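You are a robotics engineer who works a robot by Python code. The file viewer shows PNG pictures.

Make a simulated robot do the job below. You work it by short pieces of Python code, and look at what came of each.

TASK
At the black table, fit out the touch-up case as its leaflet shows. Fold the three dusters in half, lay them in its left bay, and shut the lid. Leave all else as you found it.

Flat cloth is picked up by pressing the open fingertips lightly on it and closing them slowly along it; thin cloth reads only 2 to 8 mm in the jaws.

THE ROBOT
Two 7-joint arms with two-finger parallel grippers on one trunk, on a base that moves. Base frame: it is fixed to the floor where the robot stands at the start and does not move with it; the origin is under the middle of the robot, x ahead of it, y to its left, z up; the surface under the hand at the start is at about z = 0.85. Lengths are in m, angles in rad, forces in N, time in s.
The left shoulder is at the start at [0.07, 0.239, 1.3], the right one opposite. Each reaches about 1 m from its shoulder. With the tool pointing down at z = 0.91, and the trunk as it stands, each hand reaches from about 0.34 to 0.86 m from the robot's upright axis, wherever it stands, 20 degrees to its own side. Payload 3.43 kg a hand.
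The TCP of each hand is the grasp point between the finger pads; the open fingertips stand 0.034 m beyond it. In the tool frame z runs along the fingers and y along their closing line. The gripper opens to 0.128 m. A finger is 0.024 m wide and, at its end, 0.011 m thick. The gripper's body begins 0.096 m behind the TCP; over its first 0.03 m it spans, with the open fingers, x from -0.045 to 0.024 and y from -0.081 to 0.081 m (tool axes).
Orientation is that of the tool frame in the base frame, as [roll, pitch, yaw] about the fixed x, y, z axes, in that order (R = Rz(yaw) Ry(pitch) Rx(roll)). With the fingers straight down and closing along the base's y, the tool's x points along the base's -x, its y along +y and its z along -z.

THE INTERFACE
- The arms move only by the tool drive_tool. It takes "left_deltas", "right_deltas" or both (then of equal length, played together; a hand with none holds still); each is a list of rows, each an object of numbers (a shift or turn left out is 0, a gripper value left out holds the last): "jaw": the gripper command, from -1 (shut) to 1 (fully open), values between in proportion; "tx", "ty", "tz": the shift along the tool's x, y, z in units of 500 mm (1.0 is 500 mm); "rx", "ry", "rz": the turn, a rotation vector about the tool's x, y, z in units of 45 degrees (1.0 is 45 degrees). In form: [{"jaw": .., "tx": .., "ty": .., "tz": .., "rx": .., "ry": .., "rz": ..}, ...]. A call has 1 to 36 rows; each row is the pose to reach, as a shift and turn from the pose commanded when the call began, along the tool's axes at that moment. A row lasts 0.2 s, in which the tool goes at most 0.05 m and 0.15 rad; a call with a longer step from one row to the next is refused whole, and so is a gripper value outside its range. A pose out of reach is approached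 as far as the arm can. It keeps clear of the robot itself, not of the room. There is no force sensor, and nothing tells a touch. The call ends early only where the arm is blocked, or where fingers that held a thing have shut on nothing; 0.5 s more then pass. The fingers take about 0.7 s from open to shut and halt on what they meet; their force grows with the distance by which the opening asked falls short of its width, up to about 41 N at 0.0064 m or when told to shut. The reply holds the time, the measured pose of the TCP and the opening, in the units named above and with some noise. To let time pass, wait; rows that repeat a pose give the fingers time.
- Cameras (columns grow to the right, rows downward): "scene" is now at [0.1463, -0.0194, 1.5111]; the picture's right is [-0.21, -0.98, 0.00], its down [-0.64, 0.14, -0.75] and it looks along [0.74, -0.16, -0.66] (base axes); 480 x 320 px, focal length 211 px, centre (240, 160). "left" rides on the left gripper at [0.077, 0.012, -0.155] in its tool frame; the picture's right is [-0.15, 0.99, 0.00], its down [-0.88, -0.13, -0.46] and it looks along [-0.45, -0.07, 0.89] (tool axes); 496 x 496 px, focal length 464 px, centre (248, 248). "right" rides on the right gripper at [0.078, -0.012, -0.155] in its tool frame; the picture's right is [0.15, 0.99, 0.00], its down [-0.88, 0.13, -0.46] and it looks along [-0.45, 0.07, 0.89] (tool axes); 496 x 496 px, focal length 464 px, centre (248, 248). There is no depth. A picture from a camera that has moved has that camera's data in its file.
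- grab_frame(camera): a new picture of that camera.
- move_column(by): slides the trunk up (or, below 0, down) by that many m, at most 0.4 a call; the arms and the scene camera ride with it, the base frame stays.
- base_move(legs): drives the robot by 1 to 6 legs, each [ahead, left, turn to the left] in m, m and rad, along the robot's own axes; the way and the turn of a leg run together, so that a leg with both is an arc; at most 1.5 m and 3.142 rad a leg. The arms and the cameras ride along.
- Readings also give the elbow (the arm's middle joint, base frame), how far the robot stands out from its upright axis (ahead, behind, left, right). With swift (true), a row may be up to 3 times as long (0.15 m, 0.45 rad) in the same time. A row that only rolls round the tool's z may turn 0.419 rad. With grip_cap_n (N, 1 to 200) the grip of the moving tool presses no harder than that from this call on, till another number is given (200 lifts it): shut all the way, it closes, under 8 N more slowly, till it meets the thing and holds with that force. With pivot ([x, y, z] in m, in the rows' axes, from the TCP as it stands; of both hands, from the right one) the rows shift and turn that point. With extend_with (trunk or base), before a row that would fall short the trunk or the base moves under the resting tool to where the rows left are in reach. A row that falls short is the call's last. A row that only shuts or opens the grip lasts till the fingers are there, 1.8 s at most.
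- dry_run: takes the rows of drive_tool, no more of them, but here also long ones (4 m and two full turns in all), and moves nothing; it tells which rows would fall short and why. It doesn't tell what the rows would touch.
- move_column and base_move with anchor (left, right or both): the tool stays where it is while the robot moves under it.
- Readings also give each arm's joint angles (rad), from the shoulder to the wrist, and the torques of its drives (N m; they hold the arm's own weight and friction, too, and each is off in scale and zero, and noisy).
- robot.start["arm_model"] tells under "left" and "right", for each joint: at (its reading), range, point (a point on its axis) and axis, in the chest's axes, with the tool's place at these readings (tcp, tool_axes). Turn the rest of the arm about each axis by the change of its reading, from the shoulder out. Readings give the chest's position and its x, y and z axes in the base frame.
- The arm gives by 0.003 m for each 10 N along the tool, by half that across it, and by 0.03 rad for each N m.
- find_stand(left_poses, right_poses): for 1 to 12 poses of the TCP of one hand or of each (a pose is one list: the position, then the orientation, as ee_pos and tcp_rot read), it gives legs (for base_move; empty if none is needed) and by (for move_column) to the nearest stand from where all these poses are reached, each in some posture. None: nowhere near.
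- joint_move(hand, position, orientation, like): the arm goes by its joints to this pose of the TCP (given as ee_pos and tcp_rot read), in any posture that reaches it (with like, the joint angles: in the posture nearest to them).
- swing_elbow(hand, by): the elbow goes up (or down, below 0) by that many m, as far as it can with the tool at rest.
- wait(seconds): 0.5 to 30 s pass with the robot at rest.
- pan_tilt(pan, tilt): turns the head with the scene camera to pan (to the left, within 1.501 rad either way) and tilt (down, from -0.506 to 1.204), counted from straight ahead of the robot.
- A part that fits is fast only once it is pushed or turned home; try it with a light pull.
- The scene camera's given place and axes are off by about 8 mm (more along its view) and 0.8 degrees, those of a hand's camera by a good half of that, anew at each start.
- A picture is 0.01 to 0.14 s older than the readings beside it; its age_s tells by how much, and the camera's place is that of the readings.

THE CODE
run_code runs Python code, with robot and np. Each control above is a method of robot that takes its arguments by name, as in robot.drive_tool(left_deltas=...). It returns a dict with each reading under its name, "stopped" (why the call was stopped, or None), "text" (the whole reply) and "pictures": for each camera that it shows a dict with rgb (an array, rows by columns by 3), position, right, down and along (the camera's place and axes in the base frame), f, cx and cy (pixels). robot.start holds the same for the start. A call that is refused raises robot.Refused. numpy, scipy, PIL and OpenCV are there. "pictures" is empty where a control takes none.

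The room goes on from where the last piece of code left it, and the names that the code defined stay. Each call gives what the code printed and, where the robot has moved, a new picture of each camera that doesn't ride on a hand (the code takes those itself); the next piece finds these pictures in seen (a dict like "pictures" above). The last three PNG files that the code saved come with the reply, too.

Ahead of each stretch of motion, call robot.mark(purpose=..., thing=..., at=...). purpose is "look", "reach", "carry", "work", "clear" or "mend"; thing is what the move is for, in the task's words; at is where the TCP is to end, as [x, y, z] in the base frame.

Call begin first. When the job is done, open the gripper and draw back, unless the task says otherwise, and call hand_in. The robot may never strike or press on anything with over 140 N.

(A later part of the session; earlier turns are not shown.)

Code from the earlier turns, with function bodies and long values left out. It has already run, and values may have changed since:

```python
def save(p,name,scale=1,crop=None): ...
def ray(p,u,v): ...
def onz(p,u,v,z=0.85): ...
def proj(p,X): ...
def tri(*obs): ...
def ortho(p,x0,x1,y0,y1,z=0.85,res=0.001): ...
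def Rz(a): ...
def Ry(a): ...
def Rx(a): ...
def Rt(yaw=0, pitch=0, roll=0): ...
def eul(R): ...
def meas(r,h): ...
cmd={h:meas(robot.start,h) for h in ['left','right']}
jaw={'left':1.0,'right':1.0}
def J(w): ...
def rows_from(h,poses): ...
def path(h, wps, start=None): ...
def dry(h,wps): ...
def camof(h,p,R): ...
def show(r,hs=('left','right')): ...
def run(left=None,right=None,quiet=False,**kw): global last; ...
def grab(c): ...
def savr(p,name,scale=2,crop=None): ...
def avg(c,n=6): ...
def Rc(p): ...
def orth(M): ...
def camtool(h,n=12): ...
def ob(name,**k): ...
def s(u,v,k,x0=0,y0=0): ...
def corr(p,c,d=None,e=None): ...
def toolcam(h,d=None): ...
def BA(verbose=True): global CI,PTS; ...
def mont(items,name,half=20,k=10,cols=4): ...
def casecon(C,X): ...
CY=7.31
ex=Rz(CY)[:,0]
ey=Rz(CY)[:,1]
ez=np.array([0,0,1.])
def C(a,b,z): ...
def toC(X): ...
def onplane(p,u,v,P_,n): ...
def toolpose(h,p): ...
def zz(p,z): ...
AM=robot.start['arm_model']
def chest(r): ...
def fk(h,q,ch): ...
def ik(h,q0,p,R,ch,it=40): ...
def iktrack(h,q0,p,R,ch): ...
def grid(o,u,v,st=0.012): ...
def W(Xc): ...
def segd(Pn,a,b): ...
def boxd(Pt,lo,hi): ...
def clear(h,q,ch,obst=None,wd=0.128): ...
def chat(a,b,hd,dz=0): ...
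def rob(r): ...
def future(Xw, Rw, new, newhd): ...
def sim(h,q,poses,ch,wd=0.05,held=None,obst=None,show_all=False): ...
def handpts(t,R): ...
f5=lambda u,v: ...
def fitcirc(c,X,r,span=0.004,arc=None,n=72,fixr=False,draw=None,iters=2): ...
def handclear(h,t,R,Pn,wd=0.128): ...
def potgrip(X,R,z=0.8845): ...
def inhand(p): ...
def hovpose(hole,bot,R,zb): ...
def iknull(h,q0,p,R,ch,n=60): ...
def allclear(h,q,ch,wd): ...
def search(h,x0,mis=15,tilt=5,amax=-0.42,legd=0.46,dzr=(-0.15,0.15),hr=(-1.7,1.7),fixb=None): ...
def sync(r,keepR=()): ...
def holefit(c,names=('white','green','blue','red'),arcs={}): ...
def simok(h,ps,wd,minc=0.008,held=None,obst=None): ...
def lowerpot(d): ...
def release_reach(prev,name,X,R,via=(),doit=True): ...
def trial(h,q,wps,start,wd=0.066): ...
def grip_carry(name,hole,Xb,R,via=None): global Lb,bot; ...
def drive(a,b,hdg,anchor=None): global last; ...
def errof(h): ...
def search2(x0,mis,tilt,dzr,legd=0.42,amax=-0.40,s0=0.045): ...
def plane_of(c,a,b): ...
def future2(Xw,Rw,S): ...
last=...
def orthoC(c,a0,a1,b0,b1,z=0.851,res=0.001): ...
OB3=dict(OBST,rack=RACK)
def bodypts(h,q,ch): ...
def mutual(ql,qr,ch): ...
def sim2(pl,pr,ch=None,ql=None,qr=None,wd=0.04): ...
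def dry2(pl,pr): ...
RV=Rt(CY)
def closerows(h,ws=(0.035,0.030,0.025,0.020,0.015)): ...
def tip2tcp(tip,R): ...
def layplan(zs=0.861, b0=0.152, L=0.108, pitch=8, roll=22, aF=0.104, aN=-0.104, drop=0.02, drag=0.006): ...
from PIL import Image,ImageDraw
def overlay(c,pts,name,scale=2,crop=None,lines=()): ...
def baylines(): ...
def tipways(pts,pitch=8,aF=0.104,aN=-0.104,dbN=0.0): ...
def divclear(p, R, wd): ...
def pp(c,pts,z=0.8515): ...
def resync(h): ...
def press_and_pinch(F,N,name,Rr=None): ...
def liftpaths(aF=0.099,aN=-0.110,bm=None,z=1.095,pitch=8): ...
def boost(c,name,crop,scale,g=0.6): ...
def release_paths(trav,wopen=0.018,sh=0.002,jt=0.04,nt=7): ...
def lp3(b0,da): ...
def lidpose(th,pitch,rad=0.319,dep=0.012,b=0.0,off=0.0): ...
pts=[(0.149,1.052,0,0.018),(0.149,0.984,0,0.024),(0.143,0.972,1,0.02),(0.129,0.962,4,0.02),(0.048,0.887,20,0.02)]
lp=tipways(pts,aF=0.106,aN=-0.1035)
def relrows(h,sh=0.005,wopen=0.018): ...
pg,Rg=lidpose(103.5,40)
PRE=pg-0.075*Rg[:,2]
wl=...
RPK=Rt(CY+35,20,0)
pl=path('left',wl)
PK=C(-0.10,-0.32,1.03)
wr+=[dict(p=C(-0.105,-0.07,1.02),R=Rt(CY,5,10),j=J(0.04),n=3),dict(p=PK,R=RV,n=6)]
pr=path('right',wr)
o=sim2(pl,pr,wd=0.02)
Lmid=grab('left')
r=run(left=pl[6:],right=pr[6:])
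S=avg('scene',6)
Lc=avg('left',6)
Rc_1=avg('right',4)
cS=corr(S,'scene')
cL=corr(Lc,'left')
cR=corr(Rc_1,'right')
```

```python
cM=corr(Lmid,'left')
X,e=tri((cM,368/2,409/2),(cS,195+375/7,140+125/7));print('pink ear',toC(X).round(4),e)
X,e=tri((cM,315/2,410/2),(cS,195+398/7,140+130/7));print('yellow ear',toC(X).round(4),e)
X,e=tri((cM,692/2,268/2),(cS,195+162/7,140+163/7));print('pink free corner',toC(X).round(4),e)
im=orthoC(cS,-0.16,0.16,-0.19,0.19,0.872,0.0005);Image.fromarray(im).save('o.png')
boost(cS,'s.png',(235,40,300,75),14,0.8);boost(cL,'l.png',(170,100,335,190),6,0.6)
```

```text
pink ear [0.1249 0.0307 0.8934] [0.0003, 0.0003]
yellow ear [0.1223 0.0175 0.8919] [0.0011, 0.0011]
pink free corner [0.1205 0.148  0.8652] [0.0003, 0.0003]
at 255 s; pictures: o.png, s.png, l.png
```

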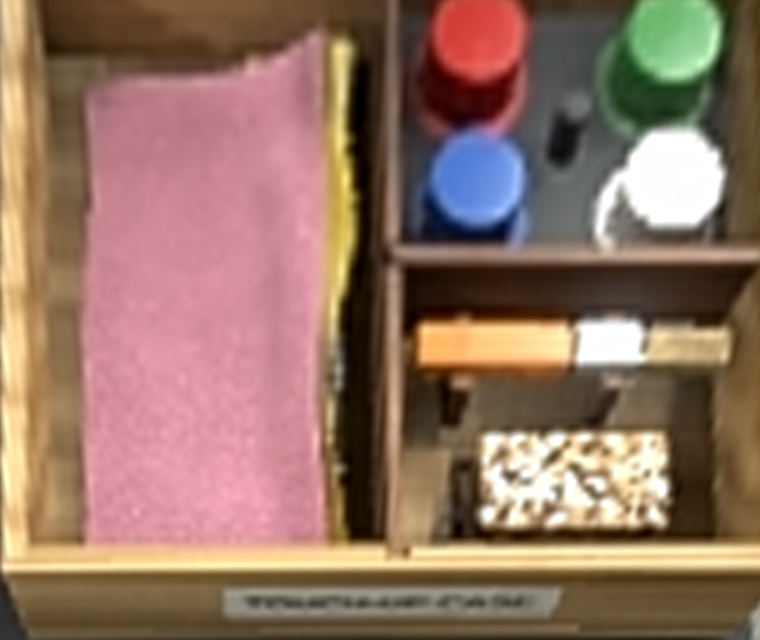

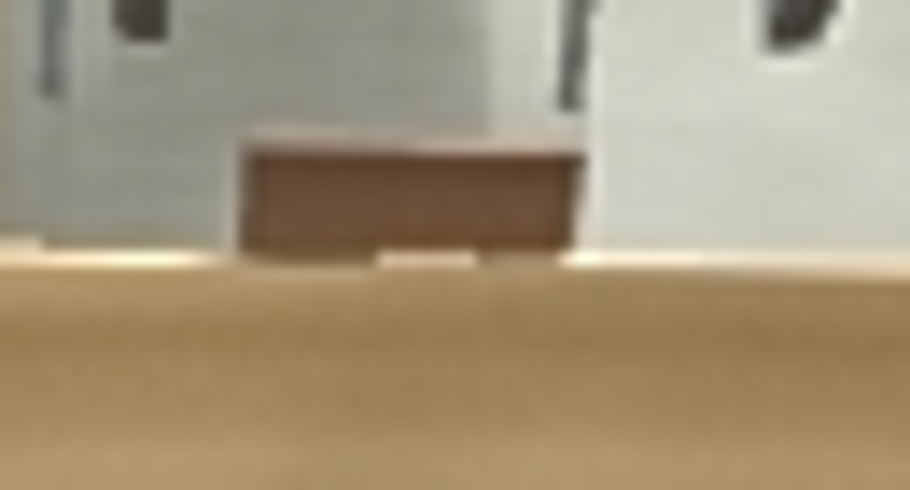

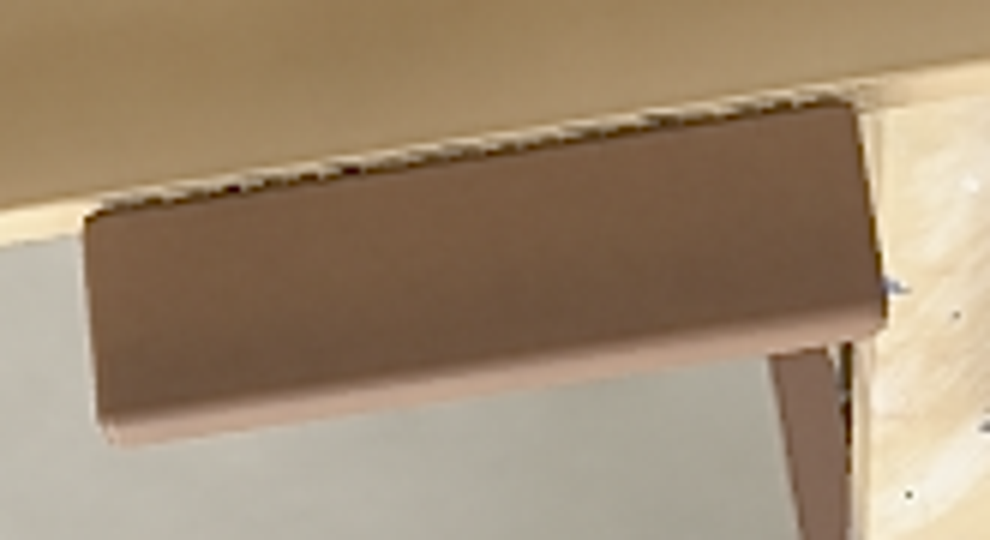

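```python
def Lp(x,y): return (170+x/6,100+y/6)
def Sp(x,y): return (235+x/14,40+y/14)
for nm,l,s in [('tab top +b',Lp(886,296),Sp(246,152)),('tab top -b',Lp(96,415),Sp(586,155)),('tab base +b',Lp(855,100),Sp(240,255)),('tab base -b',Lp(83,217),Sp(576,257))]:
    X,e=tri((cL,)+l,(cS,)+s);print(nm,toC(X).round(4),e)
Image.fromarray(np.hstack([np.asarray(Image.fromarray(cS['rgb'][y:y+24,x:x+24].clip(0,255).astype(np.uint8)).resize((240,240),Image.BICUBIC)) for x,y in ((192,48),(314,48),(196,134),(298,134))])).save('s.png')
print(toC(np.array(cL['position'])),toC(np.array(cS['position'])))
boost(cM,'l.png',(300,180,496,280),5,0.7)
```

```text
tab top +b [0.2091 0.0338 1.2491] [0.0007, 0.0007]
tab top -b [ 0.2123 -0.0353  1.2478] [0.0006, 0.0006]
tab base +b [0.2078 0.034  1.2294] [0.0008, 0.0008]
tab base -b [ 0.2091 -0.0352  1.229 ] [0.001, 0.001]
[0.0081 0.007  1.3857] [-0.4178  0.0719  1.4856]
at 255 s; pictures: s.png, l.png
```

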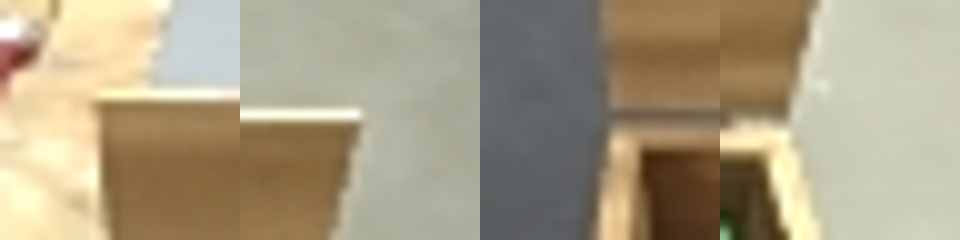

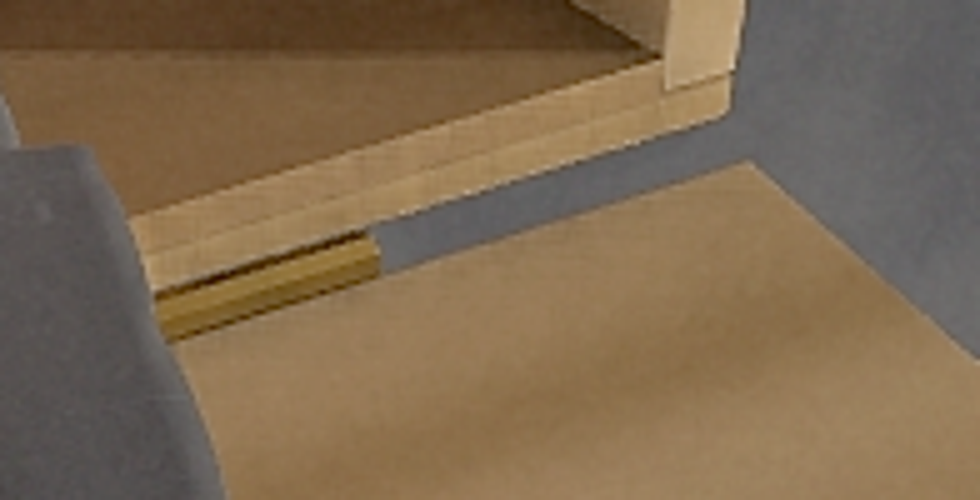

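```python
def onb(c,u,v,b):
    o,d=ray(c,u,v);oc=toC(o);dc=d@Rz(CY);return (oc+dc*(b-oc[1])/dc[1]).round(4)
# lid top corners from their known spacing
def pair(c,p1,p2,wid):
    o,d1=ray(c,*p1);_,d2=ray(c,*p2);oc=toC(o);d1=d1@Rz(CY);d2=d2@Rz(CY)
    t=wid/(d1[1]/d1[0]-d2[1]/d2[0]);return (oc+d1/d1[0]*t).round(4),(oc+d2/d2[0]*t).round(4)
print('lid top',pair(cS,(201.6,58.2),(326.2,60.2),0.362))
print('lid bottom',pair(cS,(208.8,144.8),(305.3,145.6),0.362))
print('tab by width .07',pair(cL,Lp(886,296),Lp(96,415),0.070),pair(cL,Lp(855,100),Lp(83,217),0.070))
print('case rear corner',onb(cM,300+729/5,180+112/5,0.18),'lid bottom corner',onb(cM,300+751/5,180+160/5,0.18),tri((cM,300+751/5,180+160/5),(cS,208.8,144.8)) and toC(tri((cM,300+751/5,180+160/5),(cS,208.8,144.8))[0]))
X,e=tri((cM,300+372/5,180+254/5),(cS,195+197/7,140+41/7));print('knuckle',toC(X).round(4),e)
for z in (0.926,0.929,0.932): print(toC(onz(cM,300+372/5,180+254/5,z)).round(4))
# left edge of the lid: second point
print(onb(cM,496,180+362/5,0.18))
```

```text
lid top (array([0.2089, 0.1794, 1.2265]), array([ 0.2089, -0.1826,  1.2259]))
lid bottom (array([0.152 , 0.1809, 0.9343]), array([ 0.152 , -0.1811,  0.9353]))
tab by width .07 (array([0.214 , 0.035 , 1.2463]), array([ 0.214 , -0.035 ,  1.2466])) (array([0.2117, 0.0352, 1.2269]), array([ 0.2117, -0.0348,  1.2269]))
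case rear corner [0.1506 0.18   0.9268] lid bottom corner [0.1549 0.18   0.9315] [0.1564 0.1818 0.9298]
knuckle [0.1514 0.1276 0.9308] [0.0005, 0.0005]
[0.1557 0.1313 0.926 ]
[0.1533 0.1292 0.929 ]
[0.151 0.127 0.932]
[0.1614 0.18   0.9683]
at 255 s; pictures: none, as the robot has not moved
```

```python
HA,HZ=0.154,0.927
def rn(th):
    t=np.radians(th);return -np.cos(t)*ex+np.sin(t)*ez,np.sin(t)*ex+np.cos(t)*ez
def tabpose(th,psi=45,opt='B',back=0.0,rc=0.3085,b=-0.008,off=0.003):
    r_,n_=rn(th);s,c=np.sin(np.radians(psi)),np.cos(np.radians(psi))
    z=-c*r_-s*ey;x=-s*r_+c*ey
    if opt=='A': x=-x
    R=np.stack([x,np.cross(z,x),z],1)
    T=C(HA,b,HZ)+(rc+0.012*s)*r_+off*n_
    return T-(0.034+back)*z,R
def lidpts(th):
    r_,n_=rn(th);H=C(HA,0,HZ)
    return np.array([H+r*r_+b*ey+0.003*n_ for r in np.linspace(0.005,0.3045,25) for b in np.linspace(-0.181,0.181,37)])
TABLE=np.array([C(a,b,z) for a in np.arange(-0.189,0.2,0.015) for b in np.arange(-0.19,0.7,0.015) for z in (0.85,)]+[C(-0.189,b,0.83) for b in np.arange(-0.19,0.7,0.015)])
CASE=np.array([C(-0.15,b,z) for b in np.arange(-0.181,0.182,0.005) for z in (0.87,0.89,0.91,0.926)]+[C(a,0.181,z) for a in np.arange(-0.15,0.15,0.01) for z in (0.88,0.926)])
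ch=chest(last);q0=np.array(last['left_joint angles']);rg=np.array(AM['left']['range'])
for opt in 'BA':
  for psi in (35,45,55,62):
    q=q0;em=0;mj=(9,0);mc={}
    seq=[(100,tabpose(100,psi,opt,0.04))]+[(th,tabpose(th,psi,opt)) for th in np.linspace(100,0,11)]+[(0,tabpose(0,psi,opt,0.05))]
    for th,(p,R) in seq:
        q,e=iktrack('left',q,p,R,ch);em=max(em,e);m=np.minimum(q-rg[:,0],rg[:,1]-q)
        if m.min()<mj[0]: mj=(round(float(m.min()),2),int(m.argmin()+1),th)
        for k,v in clear('left',q,ch,{'table':TABLE,'case':CASE,'leaf':OB3['leaf']},0.006).items():
            if k not in mc or v[1]<mc[k][1]: mc[k]=v
    print(opt,psi,round(em,4),mj,mc,q.round(1))
    if em<0.003: dry('left',[(p,R,J(0.03)) for th,(p,R) in seq])
```

```text
B 35 0.0889 (0.03, 4, np.float64(20.0)) {'table': ('fing', 0.061), 'case': ('fing', 0.004), 'leaf': ('cam', 0.294)} [ 0.9  0.3 -2.4  2.3 -1.1 -1.8  0.2]
B 45 0.0884 (0.03, 4, np.float64(20.0)) {'table': ('body', 0.048), 'case': ('fing', 0.004), 'leaf': ('cam', 0.266)} [ 0.6  0.7 -1.9  2.3 -1.3 -1.   0.1]
B 55 0.055 (0.03, 4, np.float64(20.0)) {'table': ('body', 0.029), 'case': ('fing', 0.004), 'leaf': ('cam', 0.238)} [ 0.   0.7 -1.1  2.2 -1.1 -0.2 -0.1]
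B 62 0.0157 (0.03, 4, np.float64(30.0)) {'table': ('body', 0.015), 'case': ('fing', 0.004), 'leaf': ('cam', 0.216)} [-0.   0.7 -1.   2.2 -0.5 -0.  -0.7]
A 35 0.0885 (0.03, 7, 0) {'table': ('body', 0.053), 'case': ('fing', 0.004), 'leaf': ('body', 0.321)} [ 0.1  0.6 -1.4  2.3 -1.3 -0.9  3. ]
A 45 0.0879 (0.03, 7, 0) {'table': ('body', 0.035), 'case': ('fing', 0.004), 'leaf': ('body', 0.296)} [-0.   0.6 -1.2  2.3 -1.2 -0.5  3. ]
A 55 0.0547 (0.03, 4, np.float64(20.0)) {'table': ('body', 0.013), 'case': ('fing', 0.004), 'leaf': ('body', 0.263)} [-0.1  0.7 -1.   2.2 -0.9 -0.1  2.7]
A 62 0.0156 (0.03, 4, np.float64(30.0)) {'table': ('body', 0.001), 'case': ('fing', 0.004), 'leaf': ('body', 0.239)} [-0.   0.7 -1.   2.2 -0.3 -0.   2.2]
at 255 s; pictures: none, as the robot has not moved
```

```python
print(last['trunk travel left (down, up)'])
for dz in (0.12,0.15):
  ch2=(ch[0]+dz*ez,ch[1])
  q1,e=iktrack('left',q0,cmd['left'][0],cmd['left'][1],ch2)
  for opt in 'BA':
    for psi in (50,55,60):
      q=q1;em=0;mj=(9,0);mc={}
      seq=[(100,tabpose(100,psi,opt,0.035))]+[(th,tabpose(th,psi,opt)) for th in np.linspace(100,0,11)]+[(0,tabpose(0,psi,opt,0.05))]
      qs=[]
      for th,(p,R) in seq:
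        q,e=iktrack('left',q,p,R,ch2);em=max(em,e);m=np.minimum(q-rg[:,0],rg[:,1]-q);qs.append(q)
        if m.min()<mj[0]: mj=(round(float(m.min()),2),int(m.argmin()+1),float(th))
        for k,v in clear('left',q,ch2,{'table':TABLE,'leaf':OB3['leaf']},0.006).items():
            if k not in mc or v[1]<mc[k][1]: mc[k]=v
      print(dz,opt,psi,round(em,4),mj,mc,qs[1].round(1),q.round(1))
      if em<0.003: dry('left',[(p-dz*ez,R,J(0.03)) for th,(p,R) in seq])
```

```text
[-0.776, 0.164]
0.12 B 50 0.0001 (0.1, 4, 40.0) {'table': ('body', 0.038), 'leaf': ('cam', 0.253)} [ 1.5  0.1 -1.2  0.6  2.  -1.4 -1. ] [ 0.1  0.6 -1.3  1.9 -1.9 -0.5  0.6]
every row is in reach
0.12 B 55 0.0001 (0.14, 4, 40.0) {'table': ('body', 0.029), 'leaf': ('cam', 0.238)} [ 1.4  0.1 -1.2  0.7  2.1 -1.3 -1. ] [-0.4  0.3 -0.5  1.9 -1.   0.4 -0.5]
every row is in reach
0.12 B 60 0.0001 (0.18, 4, 40.0) {'table': ('body', 0.02), 'leaf': ('cam', 0.223)} [ 1.4  0.2 -1.1  0.7  2.1 -1.3 -1.1] [-0.2  0.5 -0.8  1.9 -0.6  0.3 -0.8]
every row is in reach
0.12 A 50 0.0001 (0.1, 4, 40.0) {'table': ('body', 0.024), 'leaf': ('body', 0.281)} [ 1.4  0.1 -1.   0.6  1.8 -1.5  2.1] [-0.4  0.3 -0.5  1.9 -1.1  0.4  2.6]
every row is in reach
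0.12 A 55 0.0001 (0.14, 4, 40.0) {'table': ('body', 0.013), 'leaf': ('body', 0.263)} [ 1.4  0.1 -0.9  0.7  1.9 -1.4  2.1] [-0.3  0.4 -0.7  1.9 -0.6  0.3  2.3]
every row is in reach
0.12 A 60 0.0001 (0.18, 4, 40.0) {'table': ('body', 0.003), 'leaf': ('body', 0.246)} [ 1.3  0.1 -0.9  0.7  1.9 -1.4  2.1] [-0.1  0.6 -0.9  1.9 -0.2  0.3  2. ]
every row is in reach
0.15 B 50 0.0001 (0.14, 4, 40.0) {'table': ('body', 0.038), 'leaf': ('cam', 0.253)} [ 1.4  0.1 -1.2  0.6  2.1 -1.4 -1.1] [ 0.1  0.6 -1.3  1.8 -2.  -0.5  0.8]
every row is in reach
0.15 B 55 0.0001 (0.19, 4, 40.0) {'table': ('body', 0.029), 'leaf': ('cam', 0.238)} [ 1.4  0.1 -1.2  0.7  2.1 -1.3 -1.1] [-0.4  0.3 -0.5  1.8 -0.9  0.5 -0.6]
every row is in reach
0.15 B 60 0.0001 (0.23, 4, 40.0) {'table': ('body', 0.02), 'leaf': ('cam', 0.223)} [ 1.3  0.2 -1.2  0.7  2.2 -1.3 -1.1] [-0.2  0.5 -0.8  1.7 -0.5  0.4 -0.9]
every row is in reach
0.15 A 50 0.0001 (0.14, 4, 40.0) {'table': ('body', 0.024), 'leaf': ('body', 0.281)} [ 1.4  0.1 -1.   0.6  1.8 -1.4  2.1] [-0.4  0.2 -0.5  1.8 -1.   0.5  2.5]
every row is in reach
0.15 A 55 0.0001 (0.19, 4, 40.0) {'table': ('body', 0.013), 'leaf': ('body', 0.263)} [ 1.3  0.1 -0.9  0.7  1.9 -1.4  2.1] [-0.3  0.4 -0.7  1.8 -0.5  0.4  2.2]
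every row is in reach
0.15 A 60 0.0001 (0.23, 4, 40.0) {'table': ('body', 0.003), 'leaf': ('body', 0.246)} [ 1.3  0.1 -0.9  0.7  1.9 -1.4  2.1] [-0.1  0.5 -0.9  1.7 -0.2  0.4  2. ]
every row is in reach
at 255 s; pictures: scene
```

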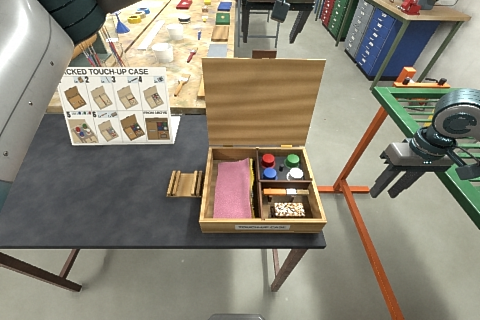

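```python
PSI=51
def tabpts(th):
    r_,n_=rn(th);H=C(HA,0,HZ)
    return np.array([H+r*r_+b*ey+o*n_ for r in np.linspace(0.3045,0.3255,5) for b in np.linspace(-0.036,0.036,13) for o in (0,0.006)])
robot.mark(purpose='reach',thing='lid',at=[float(x) for x in tabpose(100,PSI)[0]])
r=robot.move_column(by=0.14,anchor='left');last=r
print(r.get('stopped'),r['chest position'],r['t'])
for h in cmd: resync(h)
print(toC(cmd['left'][0]),toC(cmd['right'][0]))
pp_,Rp_=tabpose(100,PSI,back=0.045,off=0.001)
pl=path('left',[dict(p=pp_,R=Rp_,j=J(0.035),w=0.145)])
ob={'lid':np.vstack([lidpts(100),tabpts(100)]),'leaf':OB3['leaf']}
q=np.array(last['left_joint angles']);chh=chest(last);cl=[]
for i,(p,R,j) in enumerate(pl):
    q,e=iktrack('left',q,p,R,chh);cl.append((round(e,3),min(clear('left',q,chh,ob,w)['lid'][1] for w in ((0.11,0.07,0.035) if i<4 else (0.035,)))))
print(cl,q.round(2))
_=dry('left',pl)
```

```text
None [0.0077, -0.1104, 1.4337] 257.8
[ 0.163  -0.0033  1.3133] [-0.1015 -0.3232  1.1689]
[(np.float64(0.0), 0.038), (np.float64(0.0), 0.03), (np.float64(0.0), 0.023), (np.float64(0.0), 0.02), (np.float64(0.0), 0.018), (np.float64(0.0), 0.017), (np.float64(0.0), 0.016), (np.float64(0.0), 0.015), (np.float64(0.0), 0.014), (np.float64(0.0), 0.015), (np.float64(0.0), 0.016)] [ 1.46  0.18 -1.19  0.67  2.08 -1.42 -1.05]
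every row is in reach
at 258 s; pictures: scene
```

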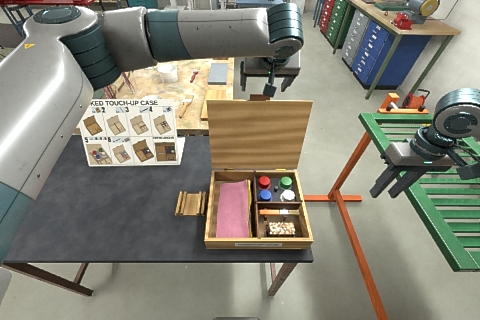

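```python
robot.mark(purpose='reach',thing='lid',at=[float(x) for x in pp_])
r=run(left=pl)
S=avg('scene',4);Lc=avg('left',6)
cS=corr(S,'scene');cL=corr(Lc,'left')
r_,n_=rn(100);H=C(HA,0,HZ)
Ls=[]
for o in (0,0.006):
    P=[H+0.3045*r_+0.035*ey+o*n_,H+0.3245*r_+0.035*ey+o*n_,H+0.3245*r_-0.035*ey+o*n_,H+0.3045*r_-0.035*ey+o*n_]
    Ls+=[(P[i],P[i+1]) for i in range(3)]+[(H+0.3045*r_+0.1*ey+o*n_,H+0.3045*r_-0.181*ey+o*n_)]
overlay(cL,[],'l.png',2,None,Ls);save(Lc,'l2.png',2)
```

```text
t 260.8 stopped: None
left pos [ 0.7831 -0.0235  1.2898] err [-0.      0.0014  0.001 ] roterr [ 0.002 -0.    -0.002] grip 0.0374 elbow [0.455, 0.244, 1.397] 
   q [1.445, 0.19, -1.141, 0.716, 2.032, -1.426, -1.016] tq [34.47, 0.26, 8.13, 1.56, 0.82, 0.62, -0.01]
at 261 s; pictures: scene, l.png, l2.png
```

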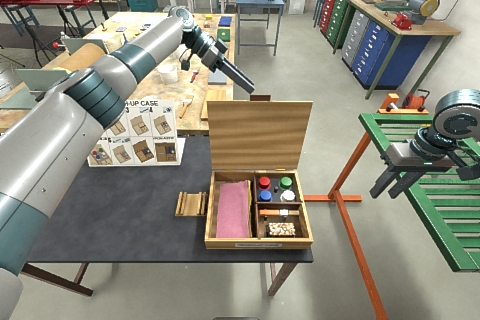

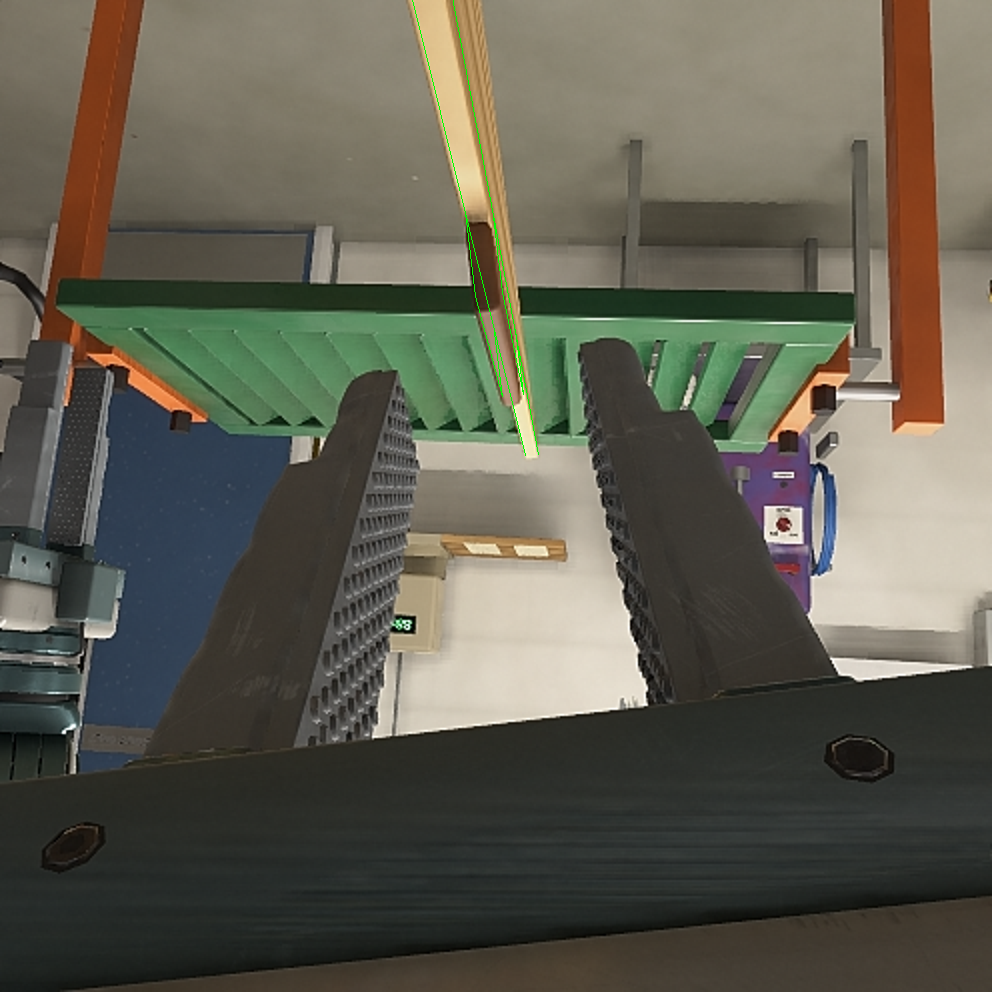

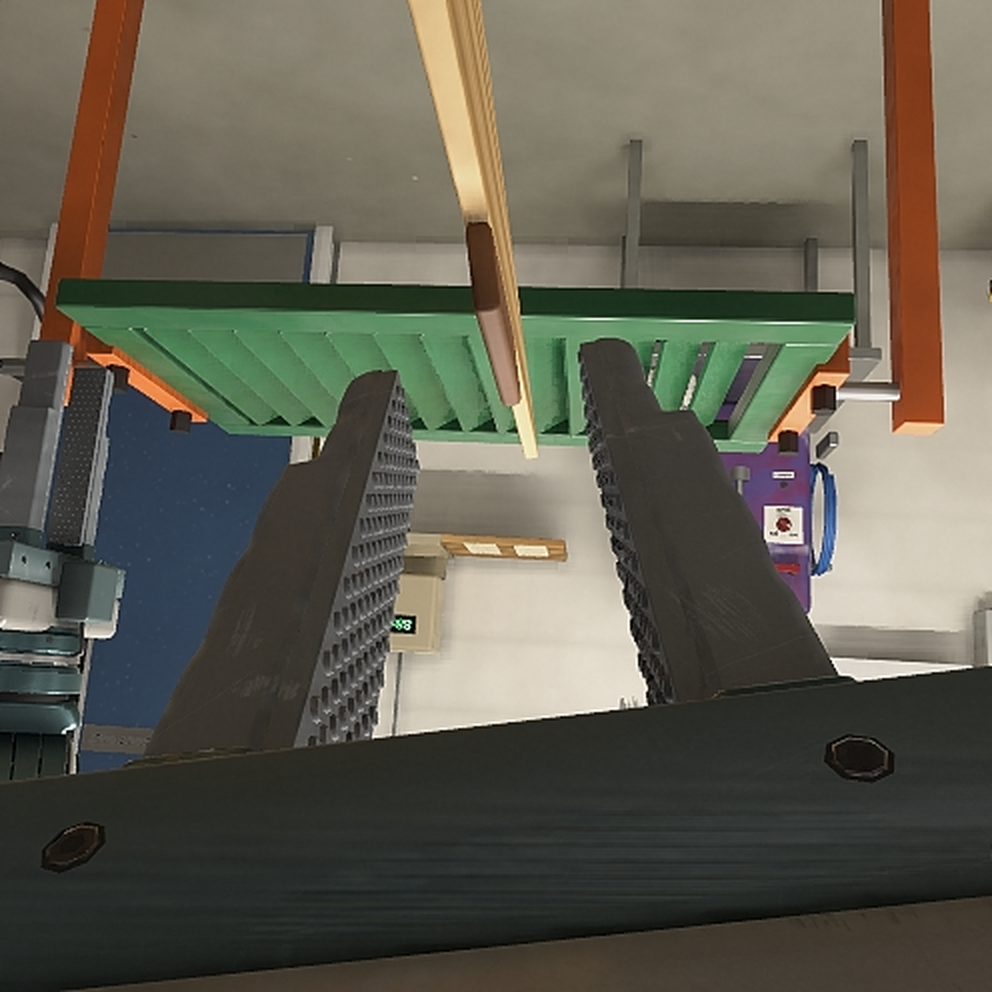

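```python
pg,Rg=tabpose(100,PSI,off=0.002,rc=0.3075)
pl=path('left',[dict(p=pg,R=Rg,v=0.018),dict(j=-1.0,n=2)])
robot.mark(purpose='reach',thing='lid',at=[float(x) for x in pg])
r=run(left=pl,grip_cap_n=9)
S=avg('scene',4);Lc=avg('left',6)
cS=corr(S,'scene');cL=corr(Lc,'left')
save(Lc,'l.png',2);boost(cS,'s.png',(220,60,300,120),10,0.9)
tp,tR=toolpose('left',Lc);print(tp-pg)
arc=[tabpose(th,PSI,off=0.003,rc=0.3085)+(-1.0,) for th in list(np.arange(96,12,-5.25))+[11,7,4,2,0.7,0]]
print(len(arc),max(np.linalg.norm(a[0]-b[0]) for a,b in zip(arc,arc[1:])))
_=dry('left',arc)
```

```text
t 264.5 stopped: None
left pos [ 0.7839 -0.0596  1.2603] err [0.0004 0.0005 0.0006] roterr [-0.     0.002 -0.003] grip 0.006 elbow [0.458, 0.225, 1.383] 
   q [1.415, 0.147, -1.18, 0.712, 2.033, -1.356, -1.018] tq [34.18, 0.94, 8.54, 2.07, 0.48, 0.84, -0.03]
[0.0007 0.0005 0.0008]
22 0.036986553164278776
every row is in reach
at 264 s; pictures: scene, l.png, s.png
```

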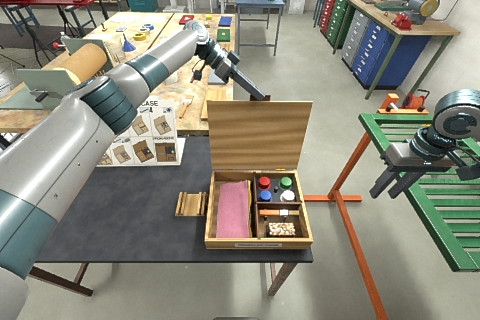

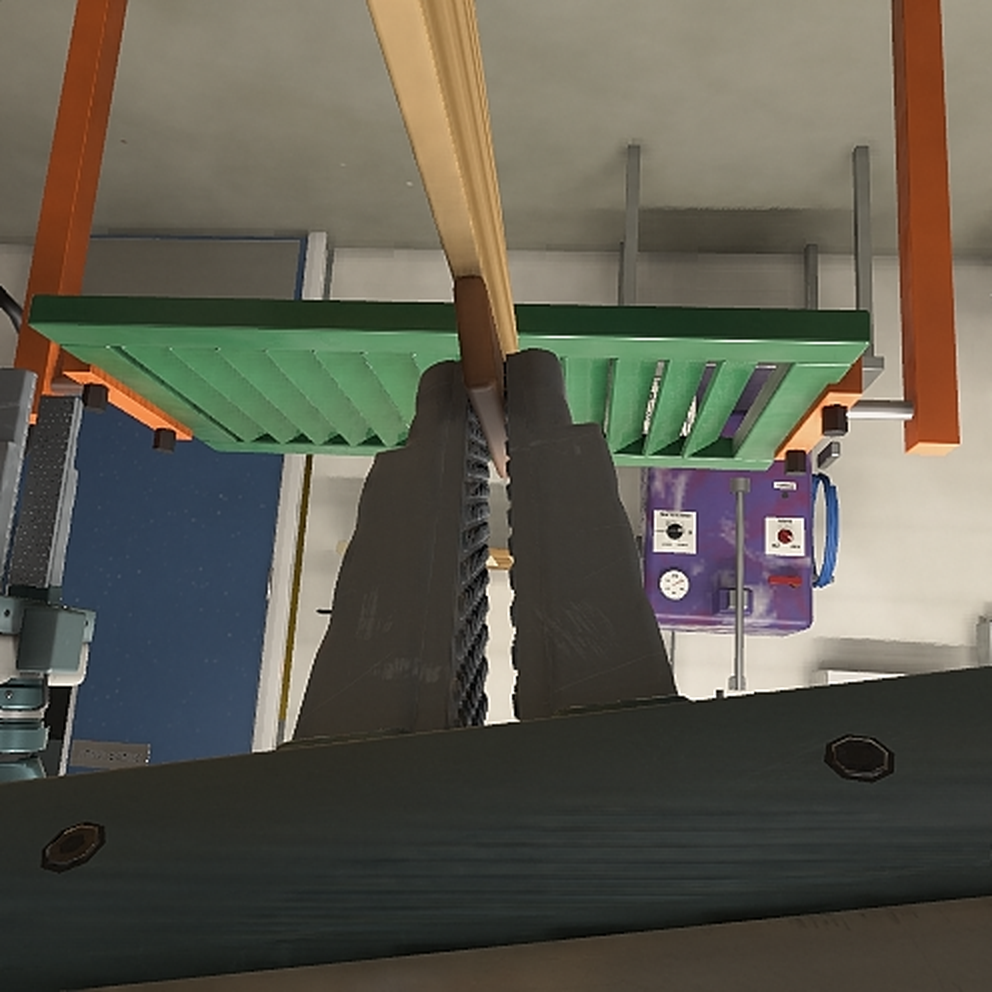

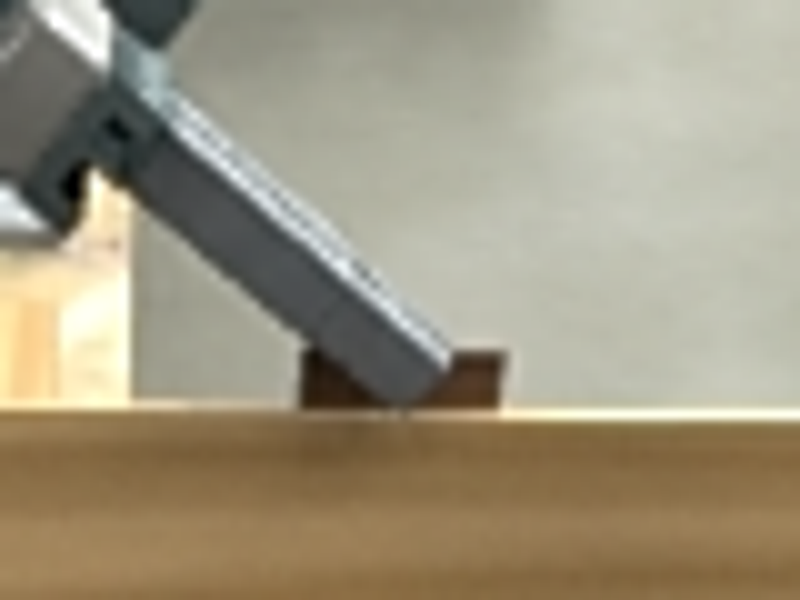

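```python
ths=[98.5,96]+list(np.arange(92,12,-4.0))+[12.5,10]
arc=[tabpose(th,PSI,off=0.003,rc=0.308)+(-1.0,) for th in ths]
robot.mark(purpose='work',thing='lid',at=[float(x) for x in tabpose(0,PSI)[0]])
r=run(left=arc)
S=avg('scene',4);Lc=avg('left',6)
cS=corr(S,'scene');cL=corr(Lc,'left')
save(Lc,'l.png',2);overlay(cS,[],'s.png',6,(180,150,340,290),baylines()[:24])
```

```text
t 269.7 stopped: None
left pos [ 0.3931 -0.1099  0.9888] err [0.0001 0.0003 0.    ] roterr [-0.002 -0.006 -0.   ] grip 0.006 elbow [0.0501, 0.343, 1.059] 
   q [0.058, 0.559, -1.14, 2.025, -1.052, -0.284, -0.087] tq [5.84, 3.51, 4.35, 8.6, -0.42, 0.19, -0.11]
at 270 s; pictures: scene, l.png, s.png
```

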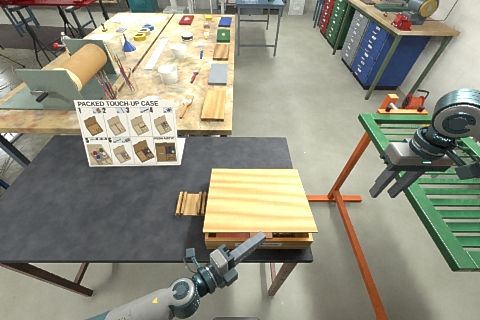

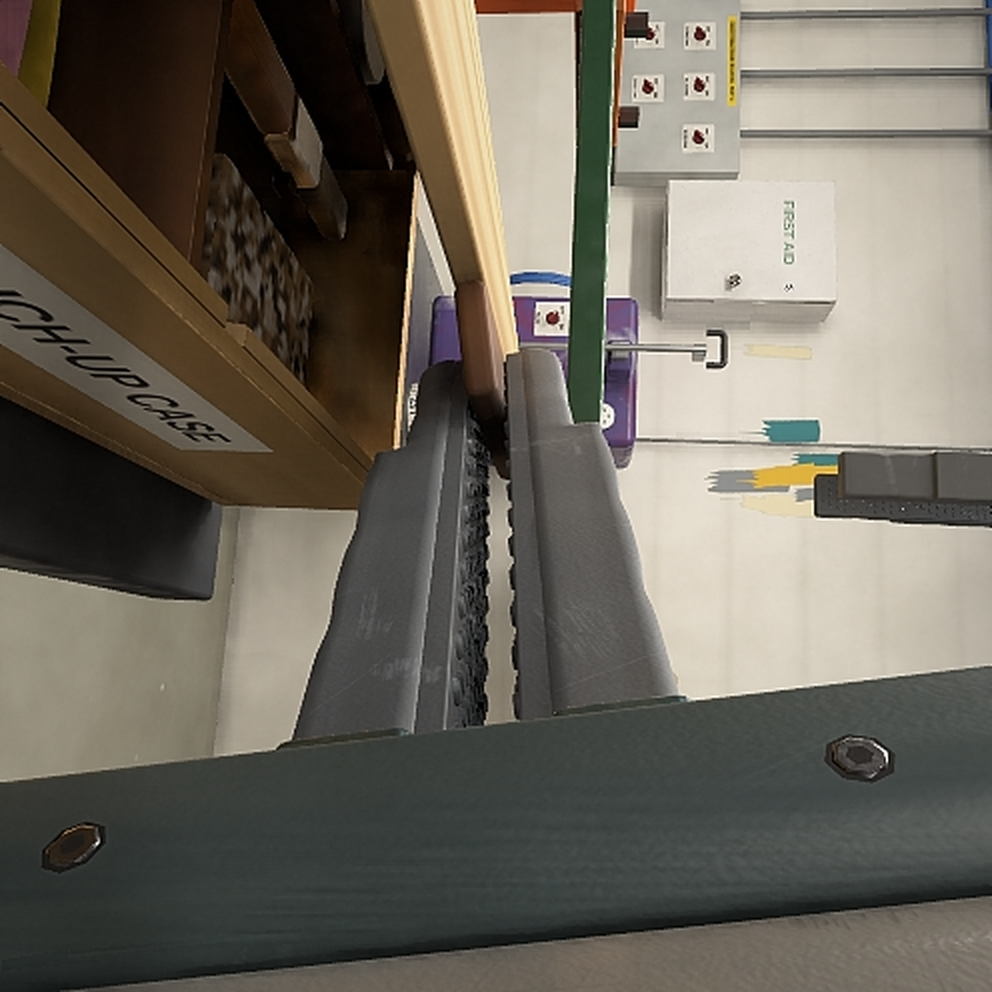

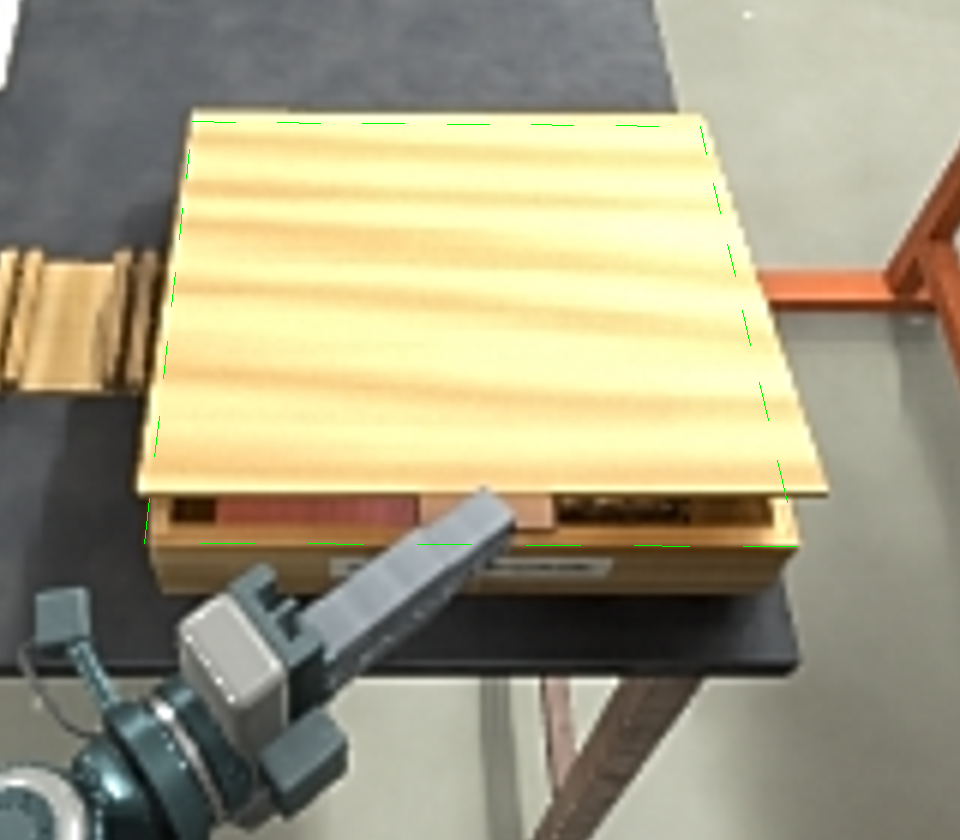

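```python
arc=[tabpose(th,PSI,off=0.003,rc=0.3085)+(-1.0,) for th in (7.5,5,3,1.6,0.6,-0.15)]
robot.mark(purpose='work',thing='lid',at=[float(x) for x in arc[-1][0]])
r=run(left=arc)
S=avg('scene',4);Lc=avg('left',6)
cS=corr(S,'scene');cL=corr(Lc,'left')
save(Lc,'l.png',2);overlay(cS,[],'s.png',6,(180,150,340,290),baylines()[:24])
```

```text
t 271.4 stopped: None
left pos [ 0.3868 -0.111   0.9314] err [-0.     -0.      0.0023] roterr [-0. -0. -0.] grip 0.006 elbow [-0.09, 0.165, 1.028] 
   q [-0.367, 0.136, -0.452, 1.765, -1.192, 0.457, -0.463] tq [-1.48, 0.14, -0.06, 5.31, 0.23, 0.08, 0.02]
at 271 s; pictures: scene, l.png, s.png
```

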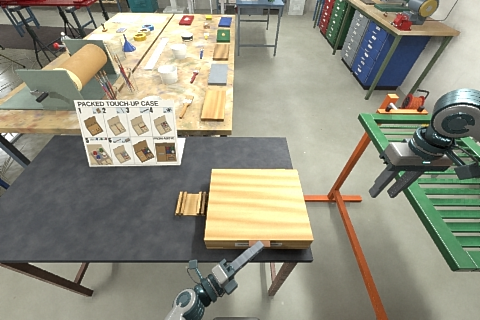

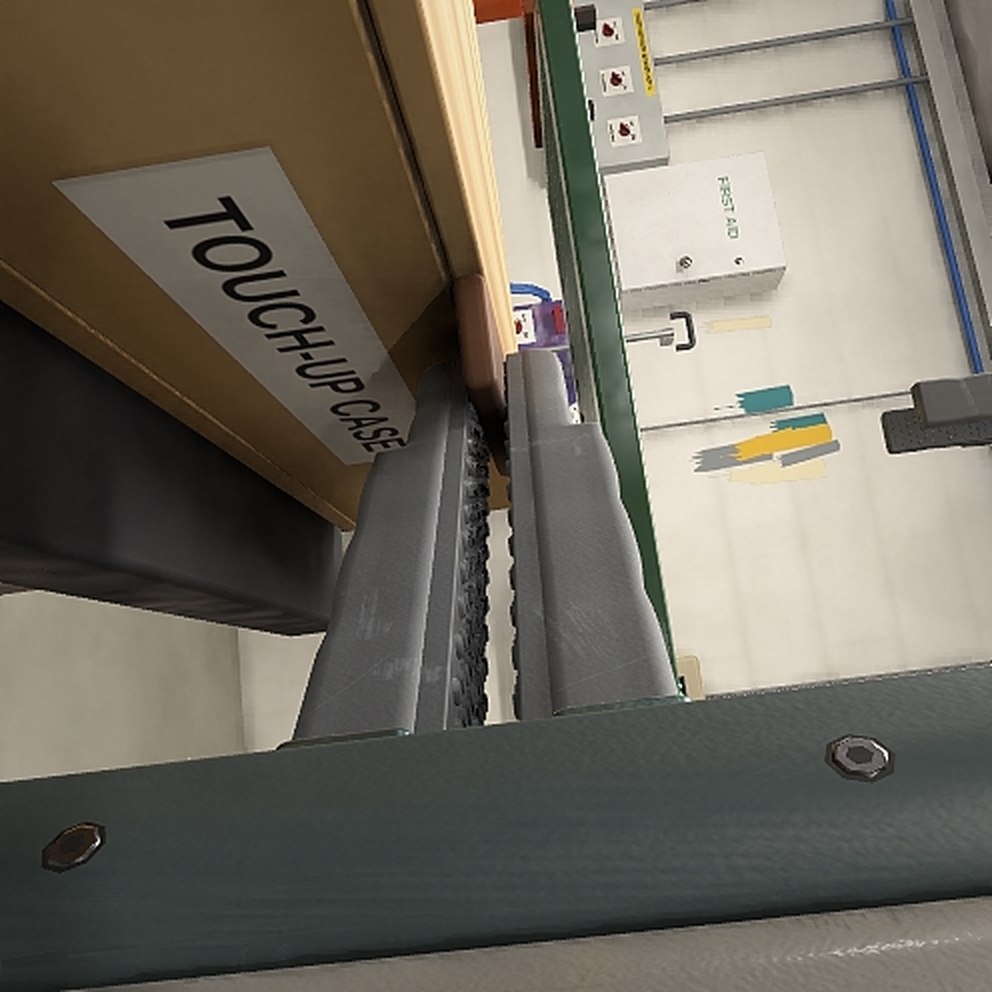

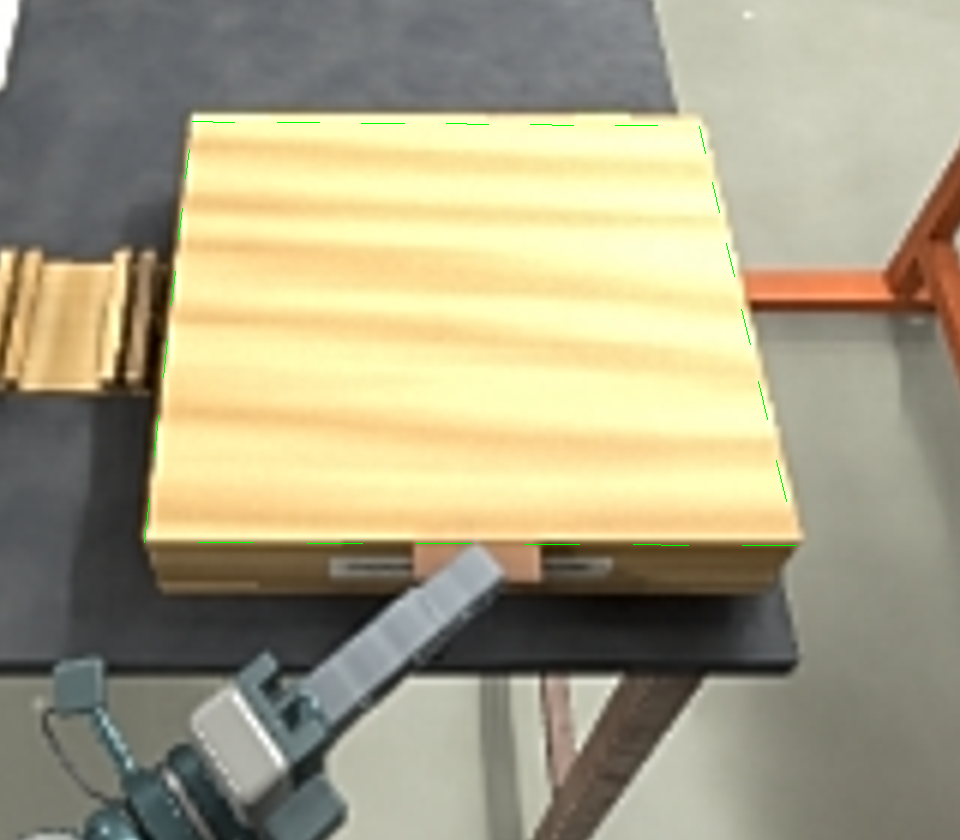

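```python
p,R=cmd['left'];p=p+0.002*ez
pl=path('left',[dict(p=p,j=J(0.03),n=2),dict(p=p-0.05*R[:,2],v=0.02),dict(p=p-0.09*R[:,2]+0.015*ez+0.01*ey,j=J(0.06),v=0.03),dict(p=C(-0.235,0.17,1.03),j=1.0,v=0.04)])
pr=[(cmd['right'][0],cmd['right'][1],jaw['right'])]*5+[(cmd['right'][0],cmd['right'][1],1.0)]*(len(pl)-5)
q=np.array(last['left_joint angles']);chh=chest(last)
sim('left',q,pl[2:],chh,0.06,obst={'table':TABLE,'case':CASE})
assert dry2(pl,pr)
robot.mark(purpose='clear',thing='lid',at=[float(x) for x in pl[-1][0]])
r=run(left=pl,right=pr)
S=avg('scene',6);Lc=avg('left',6)
cS=corr(S,'scene');cL=corr(Lc,'left')
save(Lc,'l.png',2);save(S,'s.png',2);overlay(cS,[],'s2.png',6,(170,150,330,270),baylines()[:24])
```

```text
ikerr 0.0 {'table': ('fing', 0.035, [-0.196, 0.031, 0.931]), 'case': ('fing', 0.014, [-0.196, 0.031, 0.931])} [-0.57  0.48 -0.27  2.16 -1.1   0.43 -0.27]
every row is in reach
t 274.7 stopped: None
left pos [0.3187 0.0352 1.0299] err [ 0.0005  0.0022 -0.0001] roterr [ 0.004 -0.    -0.   ] grip 0.1279 elbow [-0.169, 0.301, 1.098] 
   q [-0.586, 0.475, -0.258, 2.166, -1.11, 0.44, -0.258] tq [-3.46, 4.75, 2.81, 7.16, 0.59, 0.65, -0.07]
right pos [ 0.5137 -0.4388  1.1693] err [0.0003 0.0004 0.0004] roterr [ 0.002  0.003 -0.001] grip 0.1279 elbow [0.313, -0.711, 1.433] 
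   q [1.567, 1.262, -1.658, 2.171, -1.625, 1.496, -2.229] tq [10.39, -0.01, 5.65, 0.47, -0.01, 0.0, 0.09]
at 275 s; pictures: scene, l.png, s.png, s2.png
```

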